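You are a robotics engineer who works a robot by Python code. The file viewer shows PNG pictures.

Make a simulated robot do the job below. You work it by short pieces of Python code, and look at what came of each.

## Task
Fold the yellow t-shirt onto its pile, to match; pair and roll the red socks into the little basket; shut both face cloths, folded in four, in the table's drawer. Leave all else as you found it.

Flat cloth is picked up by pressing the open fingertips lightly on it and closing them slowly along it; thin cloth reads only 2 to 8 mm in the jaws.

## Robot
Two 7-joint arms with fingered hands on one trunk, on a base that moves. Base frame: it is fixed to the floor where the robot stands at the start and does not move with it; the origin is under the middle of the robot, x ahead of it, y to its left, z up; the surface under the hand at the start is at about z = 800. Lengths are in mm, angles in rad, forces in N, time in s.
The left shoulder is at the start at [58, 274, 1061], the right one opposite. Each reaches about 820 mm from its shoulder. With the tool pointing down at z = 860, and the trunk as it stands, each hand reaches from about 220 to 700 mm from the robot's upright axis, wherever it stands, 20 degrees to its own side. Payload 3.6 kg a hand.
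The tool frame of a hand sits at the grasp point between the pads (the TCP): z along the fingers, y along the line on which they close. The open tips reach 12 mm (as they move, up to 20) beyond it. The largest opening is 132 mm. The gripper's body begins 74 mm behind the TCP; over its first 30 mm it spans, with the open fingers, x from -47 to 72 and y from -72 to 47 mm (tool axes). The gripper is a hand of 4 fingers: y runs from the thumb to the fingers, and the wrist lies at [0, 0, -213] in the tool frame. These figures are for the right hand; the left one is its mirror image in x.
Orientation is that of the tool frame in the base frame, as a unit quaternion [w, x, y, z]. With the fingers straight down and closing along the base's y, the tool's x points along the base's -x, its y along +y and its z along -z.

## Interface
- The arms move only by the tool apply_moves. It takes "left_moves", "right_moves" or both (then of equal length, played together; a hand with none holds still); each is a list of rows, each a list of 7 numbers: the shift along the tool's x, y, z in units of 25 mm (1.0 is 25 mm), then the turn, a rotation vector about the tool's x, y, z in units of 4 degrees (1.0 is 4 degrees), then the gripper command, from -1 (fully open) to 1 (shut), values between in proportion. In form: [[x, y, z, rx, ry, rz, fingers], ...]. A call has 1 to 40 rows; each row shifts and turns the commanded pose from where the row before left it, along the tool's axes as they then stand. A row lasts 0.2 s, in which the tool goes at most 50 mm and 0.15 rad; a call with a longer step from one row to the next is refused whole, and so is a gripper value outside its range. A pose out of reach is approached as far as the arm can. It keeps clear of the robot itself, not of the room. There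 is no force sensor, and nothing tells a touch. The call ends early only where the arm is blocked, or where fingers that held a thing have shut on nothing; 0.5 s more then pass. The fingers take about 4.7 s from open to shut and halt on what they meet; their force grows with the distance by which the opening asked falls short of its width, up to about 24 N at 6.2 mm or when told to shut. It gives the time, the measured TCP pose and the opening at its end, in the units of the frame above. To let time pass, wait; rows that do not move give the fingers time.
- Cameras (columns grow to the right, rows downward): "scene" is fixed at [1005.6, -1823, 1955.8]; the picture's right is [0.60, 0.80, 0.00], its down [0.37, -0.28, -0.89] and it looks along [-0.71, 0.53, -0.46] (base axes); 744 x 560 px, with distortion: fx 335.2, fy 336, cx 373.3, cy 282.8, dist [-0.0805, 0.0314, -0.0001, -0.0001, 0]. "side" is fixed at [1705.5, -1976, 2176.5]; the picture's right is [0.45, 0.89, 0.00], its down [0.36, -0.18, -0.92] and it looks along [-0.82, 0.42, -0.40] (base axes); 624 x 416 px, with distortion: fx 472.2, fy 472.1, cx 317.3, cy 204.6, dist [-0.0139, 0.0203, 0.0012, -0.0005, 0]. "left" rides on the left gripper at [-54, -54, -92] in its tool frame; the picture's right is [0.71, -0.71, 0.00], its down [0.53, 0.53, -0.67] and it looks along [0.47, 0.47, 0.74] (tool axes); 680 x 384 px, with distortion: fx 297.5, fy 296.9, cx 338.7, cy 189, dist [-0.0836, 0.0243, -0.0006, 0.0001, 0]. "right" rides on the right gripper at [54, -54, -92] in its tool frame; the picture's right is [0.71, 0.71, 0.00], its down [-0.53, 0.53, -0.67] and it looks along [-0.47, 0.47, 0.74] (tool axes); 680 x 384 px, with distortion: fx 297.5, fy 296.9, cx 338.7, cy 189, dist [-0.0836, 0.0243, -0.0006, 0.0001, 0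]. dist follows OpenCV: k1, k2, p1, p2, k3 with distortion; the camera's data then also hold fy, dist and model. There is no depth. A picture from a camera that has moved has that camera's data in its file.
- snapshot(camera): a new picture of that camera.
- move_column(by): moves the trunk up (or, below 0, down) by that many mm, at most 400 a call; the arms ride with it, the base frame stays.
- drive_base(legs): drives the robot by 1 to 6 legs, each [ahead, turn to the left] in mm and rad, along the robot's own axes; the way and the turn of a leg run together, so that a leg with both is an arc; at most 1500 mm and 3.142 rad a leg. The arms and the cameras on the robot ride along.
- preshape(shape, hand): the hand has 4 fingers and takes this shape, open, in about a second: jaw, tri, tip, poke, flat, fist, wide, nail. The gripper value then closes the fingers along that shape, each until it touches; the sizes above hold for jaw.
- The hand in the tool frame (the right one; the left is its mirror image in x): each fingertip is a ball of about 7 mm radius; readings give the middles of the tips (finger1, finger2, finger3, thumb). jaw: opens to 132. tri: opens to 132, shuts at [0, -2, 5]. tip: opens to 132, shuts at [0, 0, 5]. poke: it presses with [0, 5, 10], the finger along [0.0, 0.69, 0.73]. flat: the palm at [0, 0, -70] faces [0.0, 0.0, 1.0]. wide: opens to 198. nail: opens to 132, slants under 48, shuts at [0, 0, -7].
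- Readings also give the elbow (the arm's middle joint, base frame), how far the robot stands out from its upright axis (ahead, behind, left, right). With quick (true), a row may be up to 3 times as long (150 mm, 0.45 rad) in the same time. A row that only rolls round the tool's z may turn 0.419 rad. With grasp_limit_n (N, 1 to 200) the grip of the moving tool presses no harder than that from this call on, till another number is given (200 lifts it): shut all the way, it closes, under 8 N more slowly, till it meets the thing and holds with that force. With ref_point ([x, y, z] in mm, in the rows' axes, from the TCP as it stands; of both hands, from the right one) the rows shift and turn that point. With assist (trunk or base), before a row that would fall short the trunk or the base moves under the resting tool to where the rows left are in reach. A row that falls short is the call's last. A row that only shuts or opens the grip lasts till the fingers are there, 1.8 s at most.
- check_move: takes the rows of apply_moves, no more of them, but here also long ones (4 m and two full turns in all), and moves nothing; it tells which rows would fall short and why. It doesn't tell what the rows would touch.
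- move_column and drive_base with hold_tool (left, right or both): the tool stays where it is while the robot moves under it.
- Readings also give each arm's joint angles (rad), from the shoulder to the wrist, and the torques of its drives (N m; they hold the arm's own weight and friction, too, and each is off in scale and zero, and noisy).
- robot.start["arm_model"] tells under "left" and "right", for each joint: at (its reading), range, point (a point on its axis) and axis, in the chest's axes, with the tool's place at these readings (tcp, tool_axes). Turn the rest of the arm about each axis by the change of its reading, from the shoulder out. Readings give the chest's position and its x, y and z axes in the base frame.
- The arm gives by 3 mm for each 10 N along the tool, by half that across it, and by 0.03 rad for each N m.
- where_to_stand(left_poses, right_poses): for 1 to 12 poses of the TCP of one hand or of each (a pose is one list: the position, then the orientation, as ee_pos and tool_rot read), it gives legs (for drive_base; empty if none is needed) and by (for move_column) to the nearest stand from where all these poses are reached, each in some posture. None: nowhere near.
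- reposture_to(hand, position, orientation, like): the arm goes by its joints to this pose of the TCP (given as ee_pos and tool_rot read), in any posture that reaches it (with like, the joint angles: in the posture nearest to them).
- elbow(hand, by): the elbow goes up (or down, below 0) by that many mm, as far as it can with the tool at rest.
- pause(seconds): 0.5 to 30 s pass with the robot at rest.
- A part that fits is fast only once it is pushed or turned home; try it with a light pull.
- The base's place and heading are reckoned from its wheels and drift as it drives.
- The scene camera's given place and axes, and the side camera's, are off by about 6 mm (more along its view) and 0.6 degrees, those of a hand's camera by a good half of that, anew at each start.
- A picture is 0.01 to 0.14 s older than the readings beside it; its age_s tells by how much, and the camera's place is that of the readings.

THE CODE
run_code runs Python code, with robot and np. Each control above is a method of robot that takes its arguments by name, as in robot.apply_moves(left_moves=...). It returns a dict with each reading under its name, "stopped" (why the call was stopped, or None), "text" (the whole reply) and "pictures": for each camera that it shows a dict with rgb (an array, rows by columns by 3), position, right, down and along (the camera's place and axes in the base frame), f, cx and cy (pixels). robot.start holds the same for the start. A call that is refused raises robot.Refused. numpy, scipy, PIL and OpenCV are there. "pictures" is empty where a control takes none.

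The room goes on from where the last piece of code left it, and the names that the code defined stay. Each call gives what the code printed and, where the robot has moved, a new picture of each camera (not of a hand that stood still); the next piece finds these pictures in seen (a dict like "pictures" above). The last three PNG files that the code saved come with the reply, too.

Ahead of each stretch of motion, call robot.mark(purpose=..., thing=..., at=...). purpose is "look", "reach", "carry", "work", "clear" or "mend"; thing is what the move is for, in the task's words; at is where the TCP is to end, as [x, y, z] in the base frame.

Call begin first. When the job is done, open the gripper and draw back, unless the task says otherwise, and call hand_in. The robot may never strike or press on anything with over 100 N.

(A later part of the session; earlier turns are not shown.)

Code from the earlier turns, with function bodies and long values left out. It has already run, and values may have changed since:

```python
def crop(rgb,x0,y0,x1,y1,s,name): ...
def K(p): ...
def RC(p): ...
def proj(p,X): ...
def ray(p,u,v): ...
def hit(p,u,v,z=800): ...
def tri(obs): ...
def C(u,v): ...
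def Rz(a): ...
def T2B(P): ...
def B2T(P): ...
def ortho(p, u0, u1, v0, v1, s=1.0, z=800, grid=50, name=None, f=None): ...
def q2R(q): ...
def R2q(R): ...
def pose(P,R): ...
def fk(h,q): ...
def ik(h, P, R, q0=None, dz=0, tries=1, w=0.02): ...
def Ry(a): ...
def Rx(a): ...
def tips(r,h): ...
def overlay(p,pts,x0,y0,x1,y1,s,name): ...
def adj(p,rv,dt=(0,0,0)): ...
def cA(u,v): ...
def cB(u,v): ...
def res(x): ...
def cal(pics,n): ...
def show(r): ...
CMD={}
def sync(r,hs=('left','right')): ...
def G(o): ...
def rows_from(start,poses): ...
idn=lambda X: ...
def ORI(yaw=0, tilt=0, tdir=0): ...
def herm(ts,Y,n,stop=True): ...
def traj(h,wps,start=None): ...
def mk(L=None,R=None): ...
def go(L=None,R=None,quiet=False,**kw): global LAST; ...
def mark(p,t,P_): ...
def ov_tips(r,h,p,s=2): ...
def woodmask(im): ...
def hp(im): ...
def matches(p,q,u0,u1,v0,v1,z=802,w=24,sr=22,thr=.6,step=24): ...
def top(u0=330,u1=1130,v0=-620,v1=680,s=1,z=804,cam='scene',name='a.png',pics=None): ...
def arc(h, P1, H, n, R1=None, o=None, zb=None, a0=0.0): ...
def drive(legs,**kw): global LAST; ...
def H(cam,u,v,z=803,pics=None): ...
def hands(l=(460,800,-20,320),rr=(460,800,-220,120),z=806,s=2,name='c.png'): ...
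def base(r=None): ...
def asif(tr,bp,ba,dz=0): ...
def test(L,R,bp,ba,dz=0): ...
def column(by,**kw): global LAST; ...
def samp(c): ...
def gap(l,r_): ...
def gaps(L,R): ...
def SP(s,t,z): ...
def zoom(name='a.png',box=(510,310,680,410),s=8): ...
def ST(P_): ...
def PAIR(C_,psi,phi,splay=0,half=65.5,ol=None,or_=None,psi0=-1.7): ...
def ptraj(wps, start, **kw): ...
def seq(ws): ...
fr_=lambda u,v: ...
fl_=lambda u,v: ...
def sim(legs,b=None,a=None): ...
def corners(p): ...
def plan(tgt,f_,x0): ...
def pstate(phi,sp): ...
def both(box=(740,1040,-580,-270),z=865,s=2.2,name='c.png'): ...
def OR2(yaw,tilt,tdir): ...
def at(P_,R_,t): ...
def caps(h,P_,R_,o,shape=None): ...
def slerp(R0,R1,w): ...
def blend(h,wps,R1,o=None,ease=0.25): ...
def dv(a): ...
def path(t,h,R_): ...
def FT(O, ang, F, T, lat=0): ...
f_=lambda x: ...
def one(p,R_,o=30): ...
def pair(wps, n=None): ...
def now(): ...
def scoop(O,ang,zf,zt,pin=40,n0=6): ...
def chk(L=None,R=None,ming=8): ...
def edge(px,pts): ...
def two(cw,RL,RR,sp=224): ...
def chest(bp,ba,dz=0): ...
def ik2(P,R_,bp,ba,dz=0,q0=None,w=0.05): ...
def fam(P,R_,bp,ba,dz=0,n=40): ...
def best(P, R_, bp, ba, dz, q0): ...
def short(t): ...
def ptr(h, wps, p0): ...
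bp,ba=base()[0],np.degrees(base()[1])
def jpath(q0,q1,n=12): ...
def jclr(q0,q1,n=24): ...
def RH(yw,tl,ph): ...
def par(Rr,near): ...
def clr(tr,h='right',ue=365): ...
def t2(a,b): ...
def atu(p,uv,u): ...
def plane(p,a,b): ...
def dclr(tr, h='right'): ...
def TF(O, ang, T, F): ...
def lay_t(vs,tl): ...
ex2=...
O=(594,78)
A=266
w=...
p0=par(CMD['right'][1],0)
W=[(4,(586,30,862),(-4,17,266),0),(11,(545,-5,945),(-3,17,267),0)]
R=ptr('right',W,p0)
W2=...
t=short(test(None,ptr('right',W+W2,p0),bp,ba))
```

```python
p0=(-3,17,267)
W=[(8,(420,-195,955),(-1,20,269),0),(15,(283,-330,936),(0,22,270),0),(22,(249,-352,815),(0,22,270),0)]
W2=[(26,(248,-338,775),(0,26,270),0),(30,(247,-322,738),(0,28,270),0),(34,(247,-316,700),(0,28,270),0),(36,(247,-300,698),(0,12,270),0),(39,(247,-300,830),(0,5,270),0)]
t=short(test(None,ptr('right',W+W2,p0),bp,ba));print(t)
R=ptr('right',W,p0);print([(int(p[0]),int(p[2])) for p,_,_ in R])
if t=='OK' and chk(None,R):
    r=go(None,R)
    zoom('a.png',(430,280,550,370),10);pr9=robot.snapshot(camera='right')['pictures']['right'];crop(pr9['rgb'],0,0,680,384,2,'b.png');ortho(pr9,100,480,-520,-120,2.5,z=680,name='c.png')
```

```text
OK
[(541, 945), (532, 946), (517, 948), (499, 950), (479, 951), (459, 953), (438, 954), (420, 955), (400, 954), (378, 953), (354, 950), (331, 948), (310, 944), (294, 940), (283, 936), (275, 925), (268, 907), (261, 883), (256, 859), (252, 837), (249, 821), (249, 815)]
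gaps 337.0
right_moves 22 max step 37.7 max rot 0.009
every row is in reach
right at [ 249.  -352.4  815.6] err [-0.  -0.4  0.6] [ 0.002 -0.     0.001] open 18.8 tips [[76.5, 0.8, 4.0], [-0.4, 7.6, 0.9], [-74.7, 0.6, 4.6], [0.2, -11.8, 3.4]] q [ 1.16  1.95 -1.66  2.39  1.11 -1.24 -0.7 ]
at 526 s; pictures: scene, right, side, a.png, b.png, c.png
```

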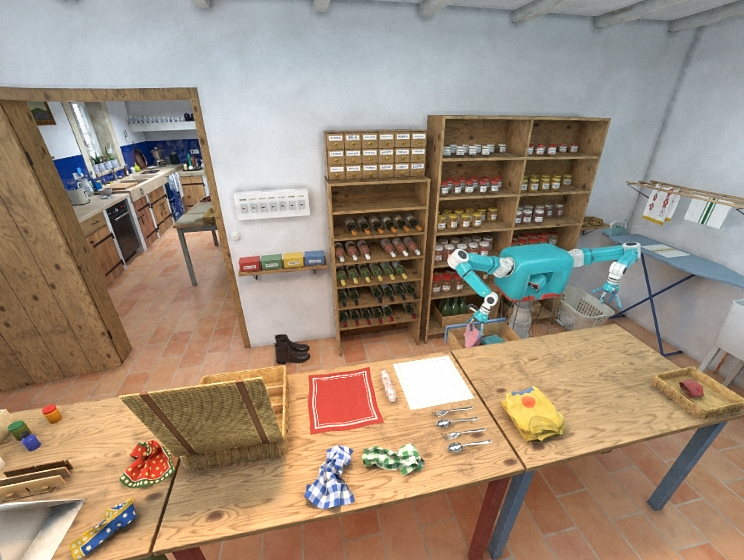

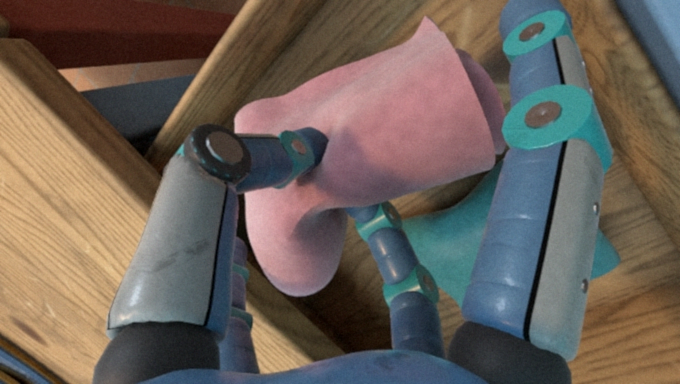

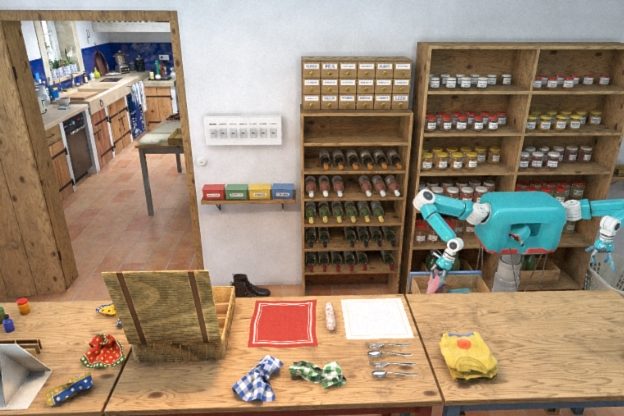

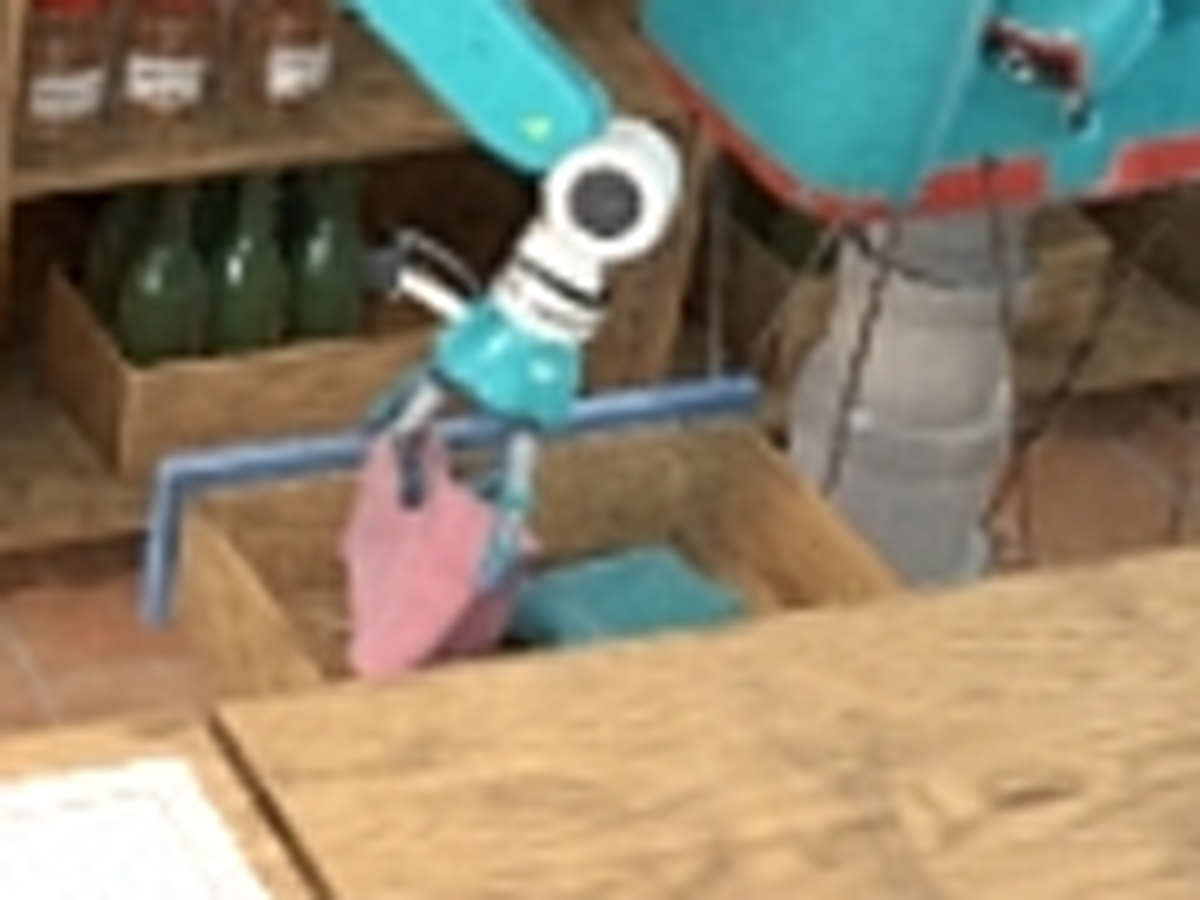

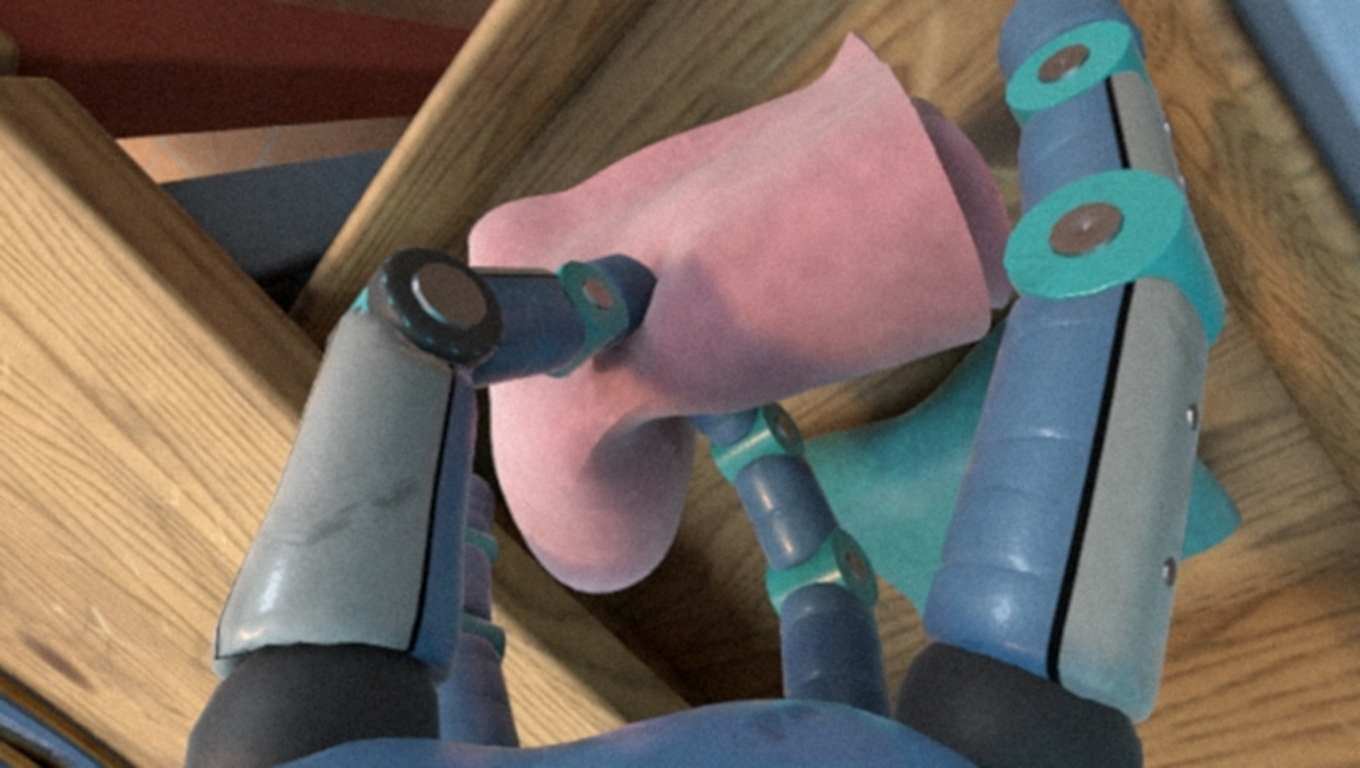

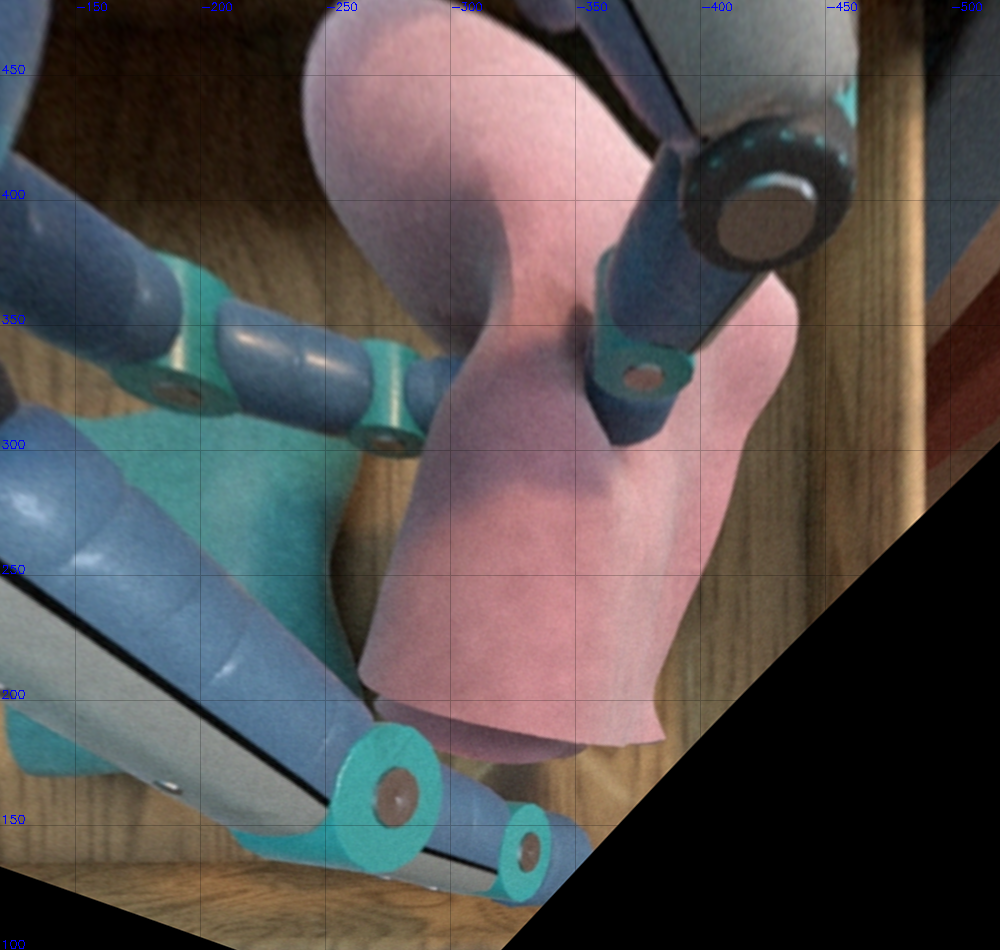

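```python
R=ptr('right',[(3,(249,-348,796),(0,24,270),0),(8,(248,-312,768),(0,27,270),0),(12,(247,-301,738),(0,27,270),0),(18,(247,-309,701),(0,24,270),0)],(0,22,270))
if chk(None,R):
    r=go(None,R)
    zoom('a.png',(430,280,550,370),10);pr9=robot.snapshot(camera='right')['pictures']['right'];crop(pr9['rgb'],0,0,680,384,2,'b.png');ortho(pr9,100,480,-520,-120,2.5,z=685,name='c.png')
```

```text
gaps 570.0
right_moves 18 max step 10.6 max rot 0.013
every row is in reach
right at [ 247.6 -309.1  703.2] err [ 0.6 -0.1  2.2] [ 0.    -0.006 -0.001] open 18.8 tips [[76.5, 0.8, 4.0], [-0.3, 7.7, 0.6], [-74.7, 0.6, 4.6], [0.2, -11.8, 3.4]] q [ 1.02  1.55 -1.82  2.28  0.79 -1.23 -0.29]
at 530 s; pictures: scene, right, side, a.png, b.png, c.png
```

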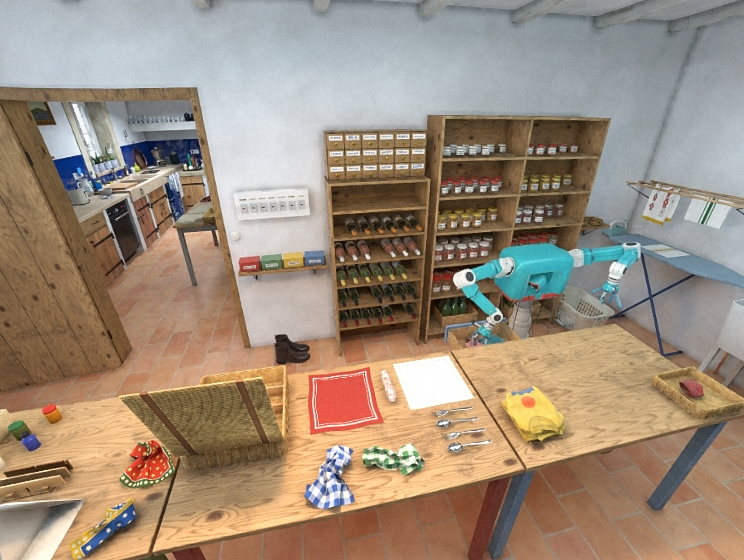

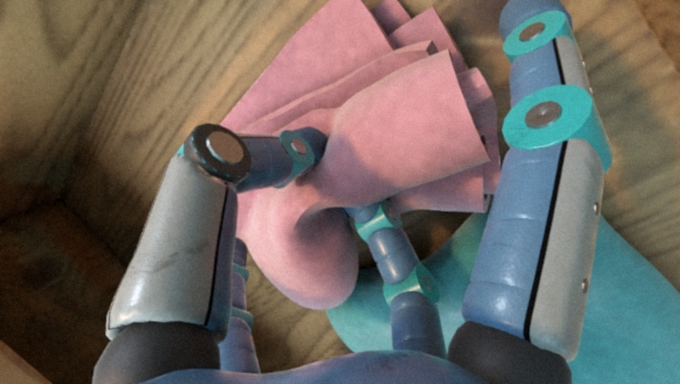

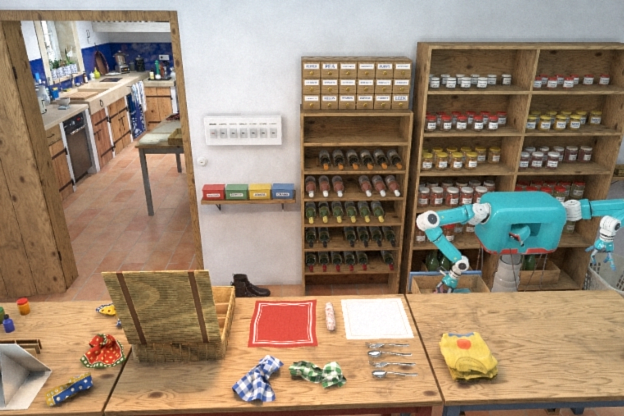

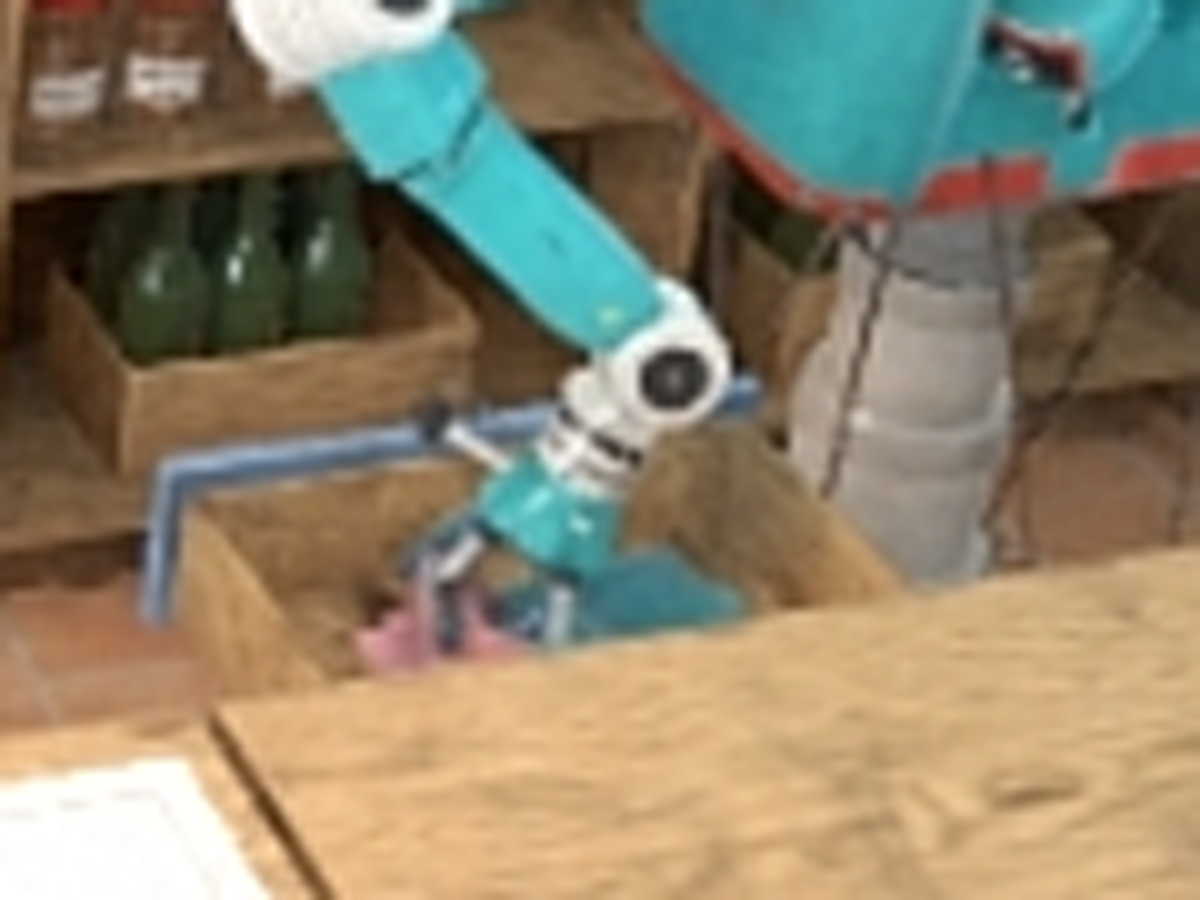

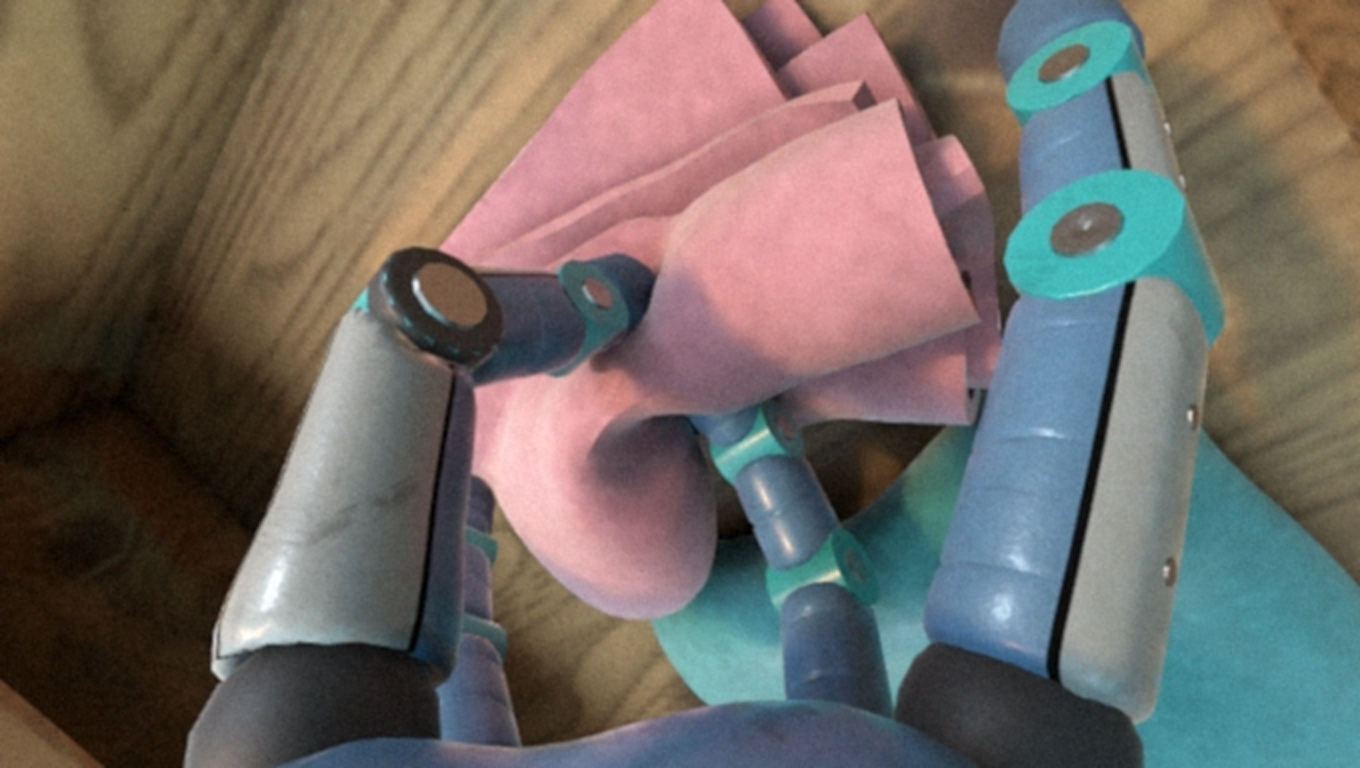

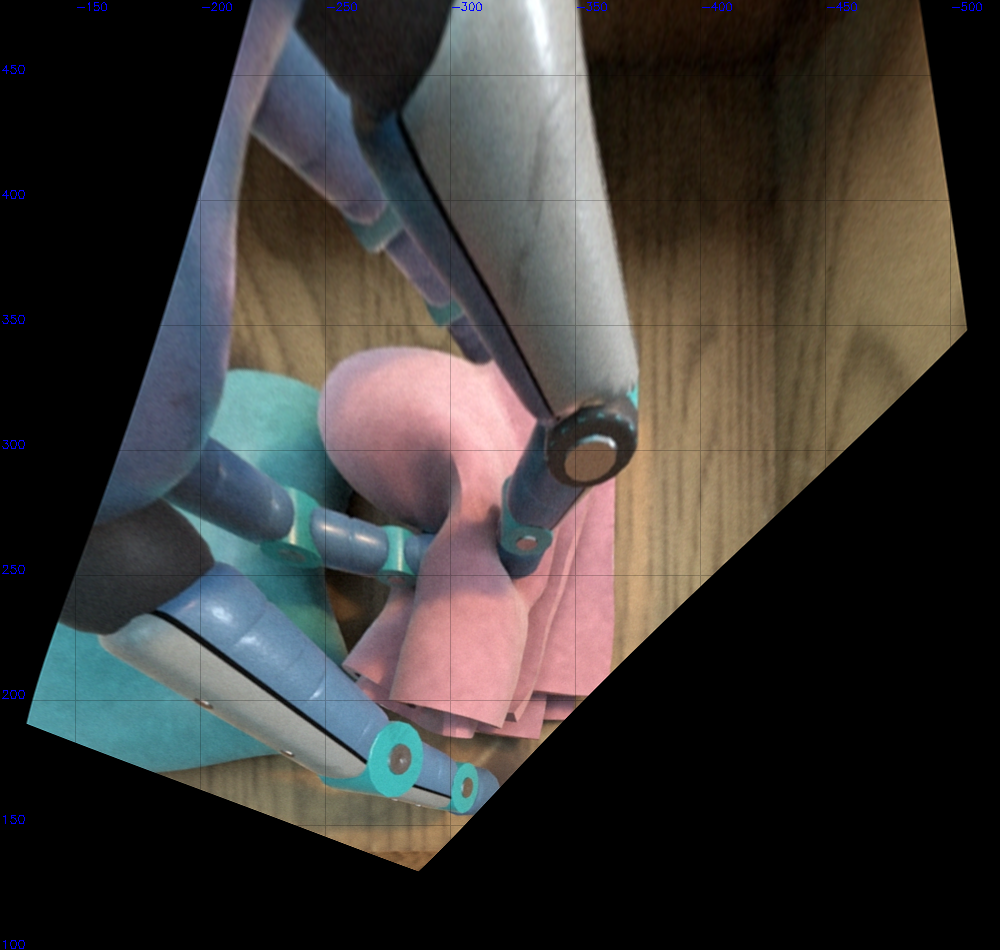

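```python
R=ptr('right',[(5,(248,-312,765),(0,24,270),0),(9,(249,-345,815),(0,24,270),0),(14,(249,-385,812),(0,24,270),0)],(0,24,270))
if chk(None,R):
    mark('mend','pink face cloth',R[-1][0]);r=go(None,R)
    zoom('a.png',(430,280,550,370),10);pr10=robot.snapshot(camera='right')['pictures']['right'];crop(pr10['rgb'],0,0,680,384,2,'b.png');ortho(pr10,100,480,-520,-120,2.5,z=700,name='c.png');print(B2T(pr10['position']))
```

```text
gaps 589.0
right_moves 14 max step 18.6 max rot 0.0
every row is in reach
right at [ 249.3 -385.7  812.1] err [ 0.3 -0.7  0.1] [ 0.005 -0.001 -0.002] open 18.5 tips [[76.5, 0.8, 4.0], [0.8, 7.5, 1.1], [-74.7, 0.6, 4.6], [0.2, -11.8, 3.4]] q [ 1.14  1.98 -1.7   2.32  1.08 -1.19 -0.77]
[ 195.41204533 -398.20595493  918.        ]
at 533 s; pictures: scene, right, side, a.png, b.png, c.png
```

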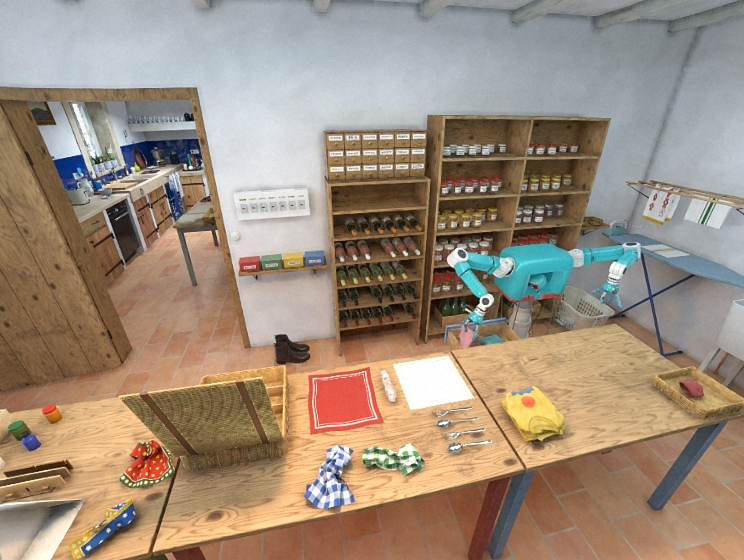

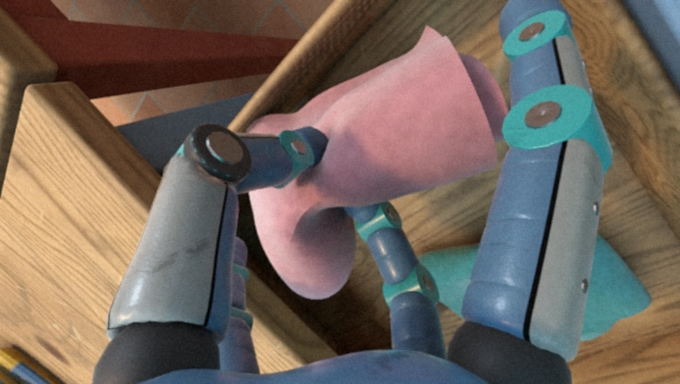

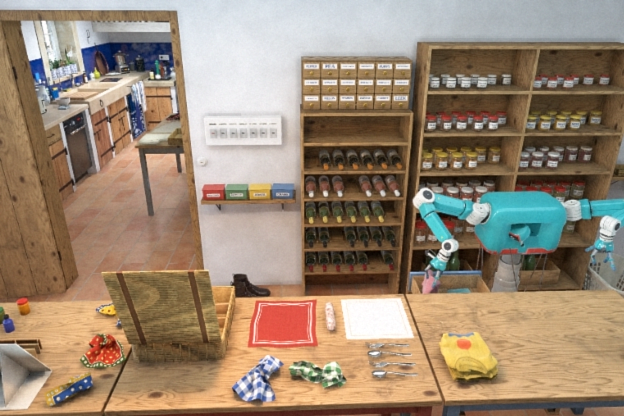

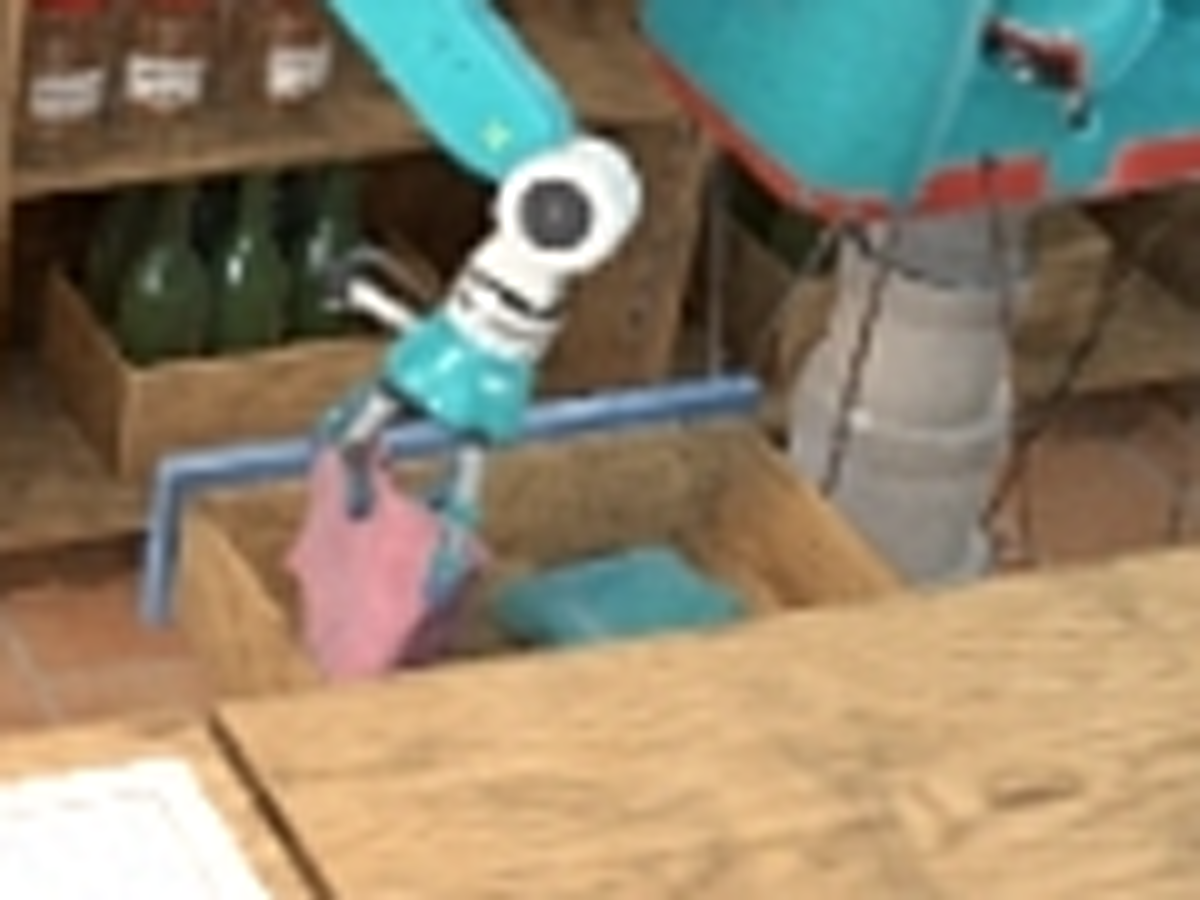

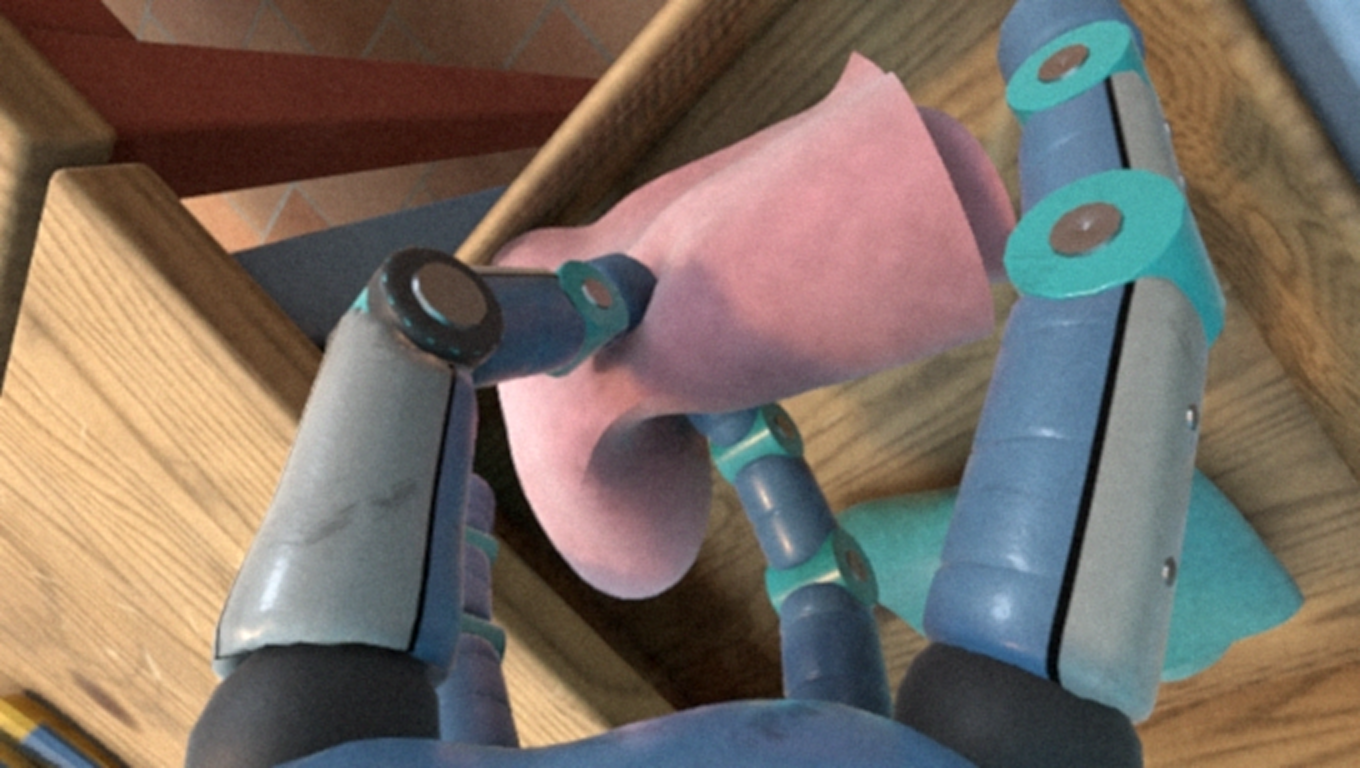

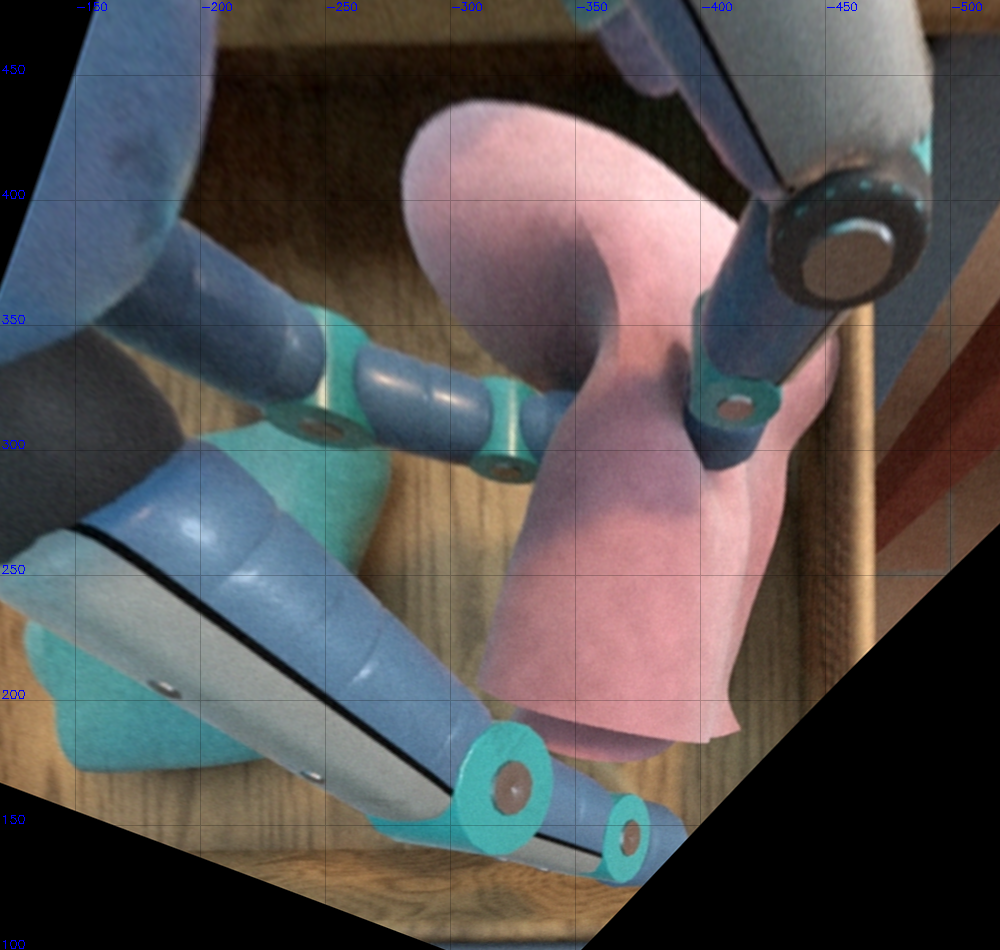

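```python
R=ptr('right',[(3,(249,-403,805),(0,24,270),0),(7,(249,-390,784),(0,25,270),0),(11,(248,-352,762),(0,27,270),0),(15,(247,-320,735),(0,27,270),0),(21,(247,-301,703),(0,24,270),0)],(0,24,270))
if chk(None,R):
    mark('carry','pink face cloth',R[-1][0]);r=go(None,R)
    zoom('a.png',(430,280,550,370),10);pr11=robot.snapshot(camera='right')['pictures']['right'];crop(pr11['rgb'],0,0,680,384,2,'b.png');ortho(pr11,100,480,-520,-120,2.5,z=685,name='c.png')
```

```text
gaps 583.0
right_moves 21 max step 12.3 max rot 0.01
every row is in reach
right at [ 247.5 -301.6  703.1] err [ 0.5 -0.6  0.1] [ 0.002  0.003 -0.001] open 18.5 tips [[76.5, 0.8, 4.0], [0.8, 7.5, 1.1], [-74.7, 0.6, 4.6], [0.2, -11.8, 3.4]] q [ 1.03  1.53 -1.82  2.29  0.8  -1.25 -0.28]
at 538 s; pictures: scene, right, side, a.png, b.png, c.png
```

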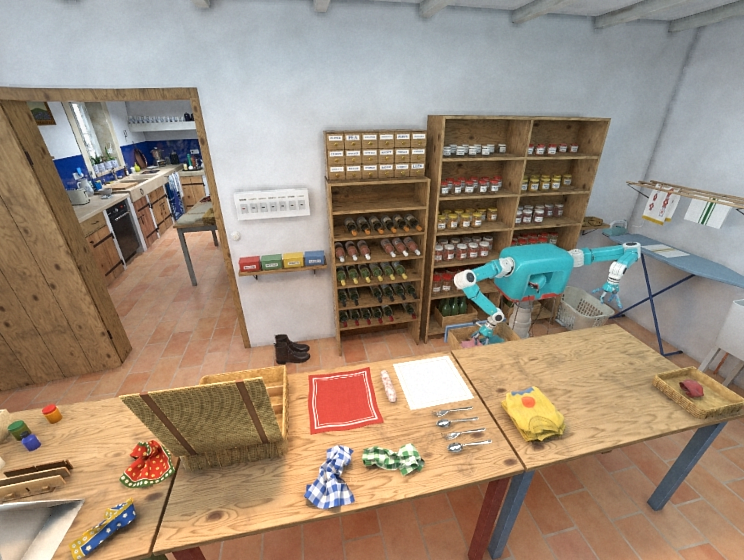

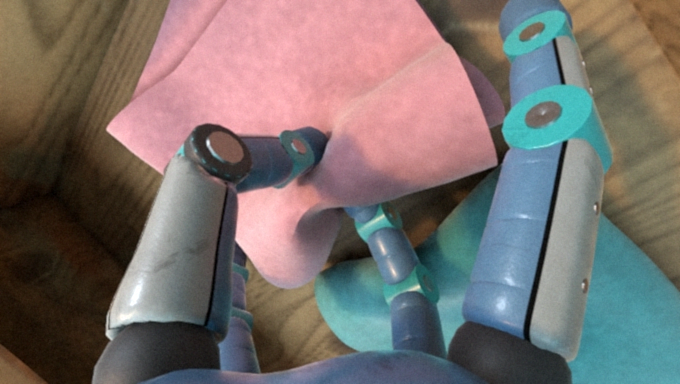

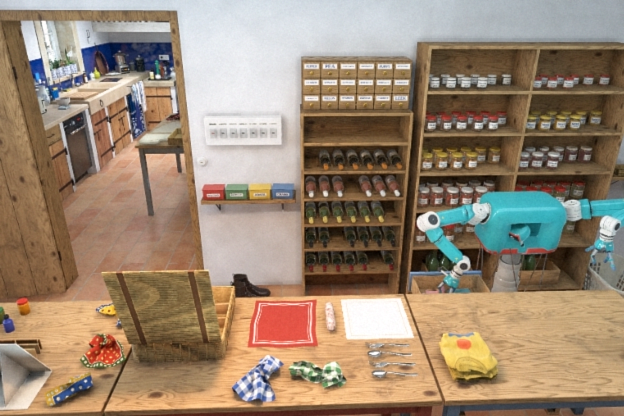

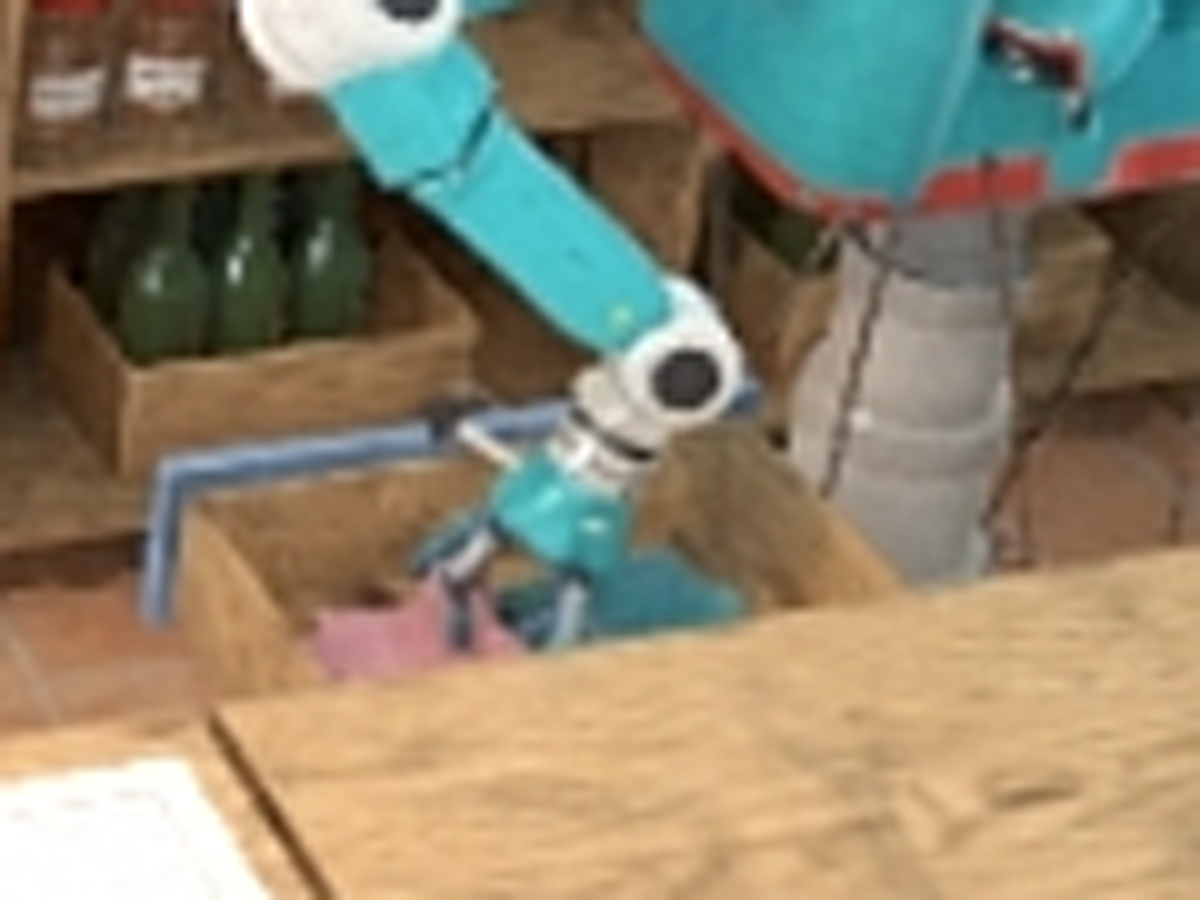

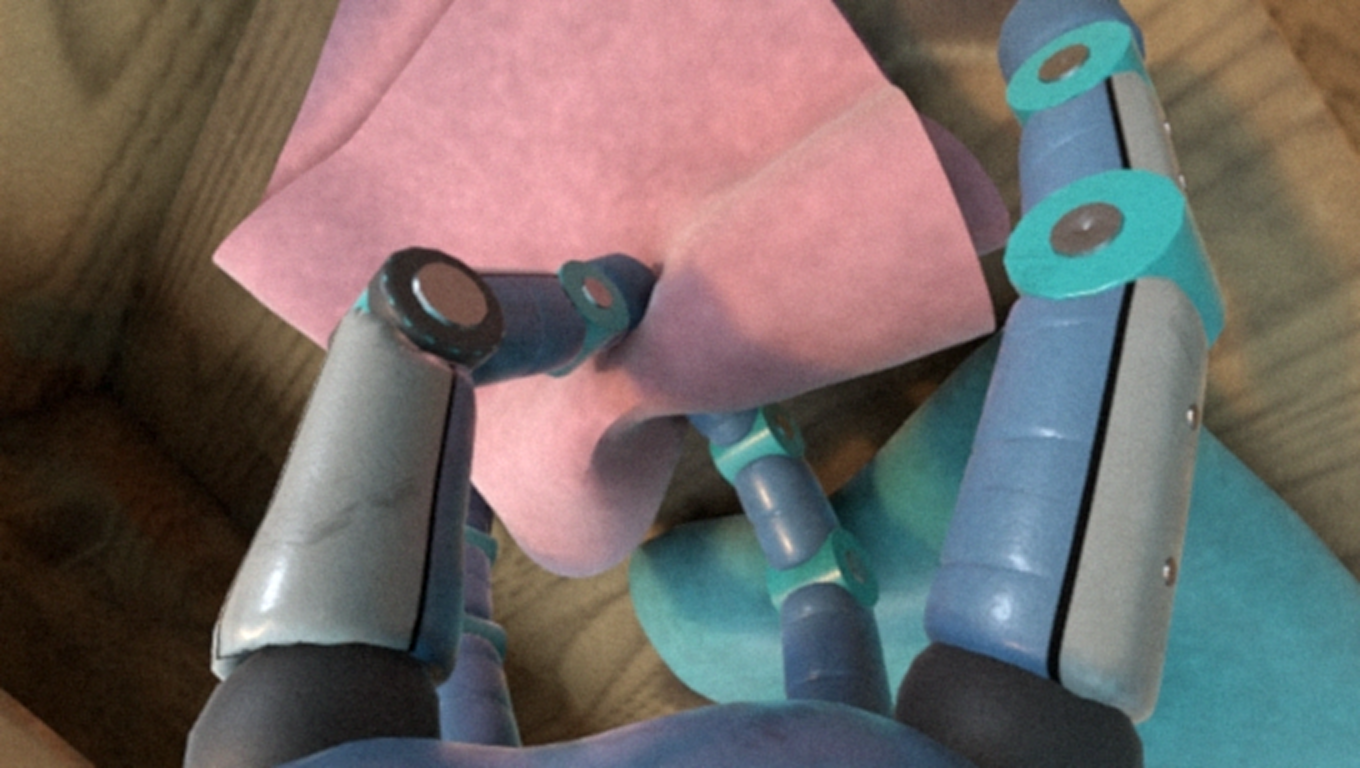

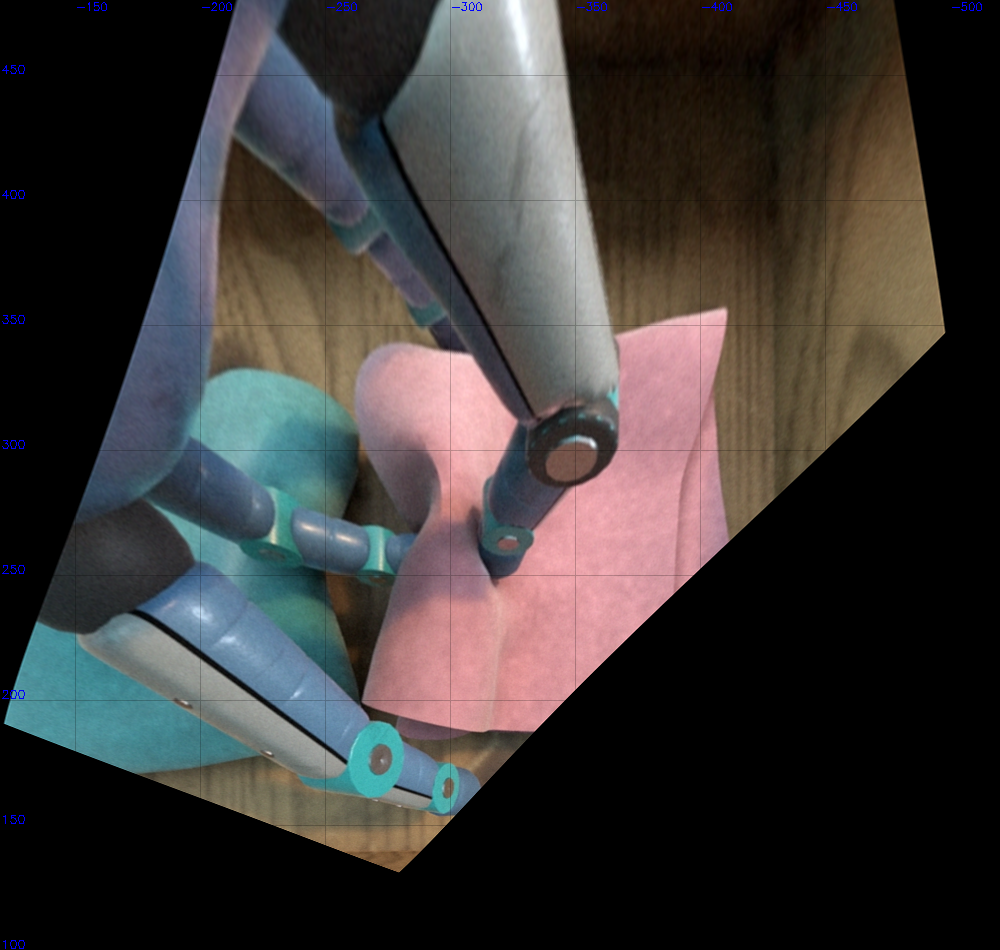

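```python
O=(247,-301)
w=[(3,*FT(O,270,(-15,695),(7,704))),(8,*FT(O,270,(-38,698),(3,706))),(11,(246,-276,738),ORI(0,10,270),34),(17,(240,-315,810),ORI(8,8,330),34)]
R=traj('right',w)
if chk(None,R):
    mark('clear','pink face cloth',R[-1][0]);r=go(None,R)
    zoom('a.png',(430,280,550,370),10);pr12=robot.snapshot(camera='right')['pictures']['right'];crop(pr12['rgb'],0,0,680,384,2,'b.png');ortho(pr12,100,480,-500,-50,2.5,z=690,name='c.png')
```

```text
gaps 583.0
right_moves 17 max step 18.4 max rot 0.052
every row is in reach
right at [ 240.6 -315.1  810. ] err [ 0.6 -0.1  0. ] [ 0.007 -0.003  0.001] open 32.8 tips [[95.7, -0.3, -10.0], [0.0, 23.6, 5.5], [-95.8, 0.2, -9.4], [-0.5, -23.9, 5.4]] q [ 1.12  2.11 -1.7   2.41  1.28 -0.84 -1.03]
at 542 s; pictures: scene, right, side, a.png, b.png, c.png
```

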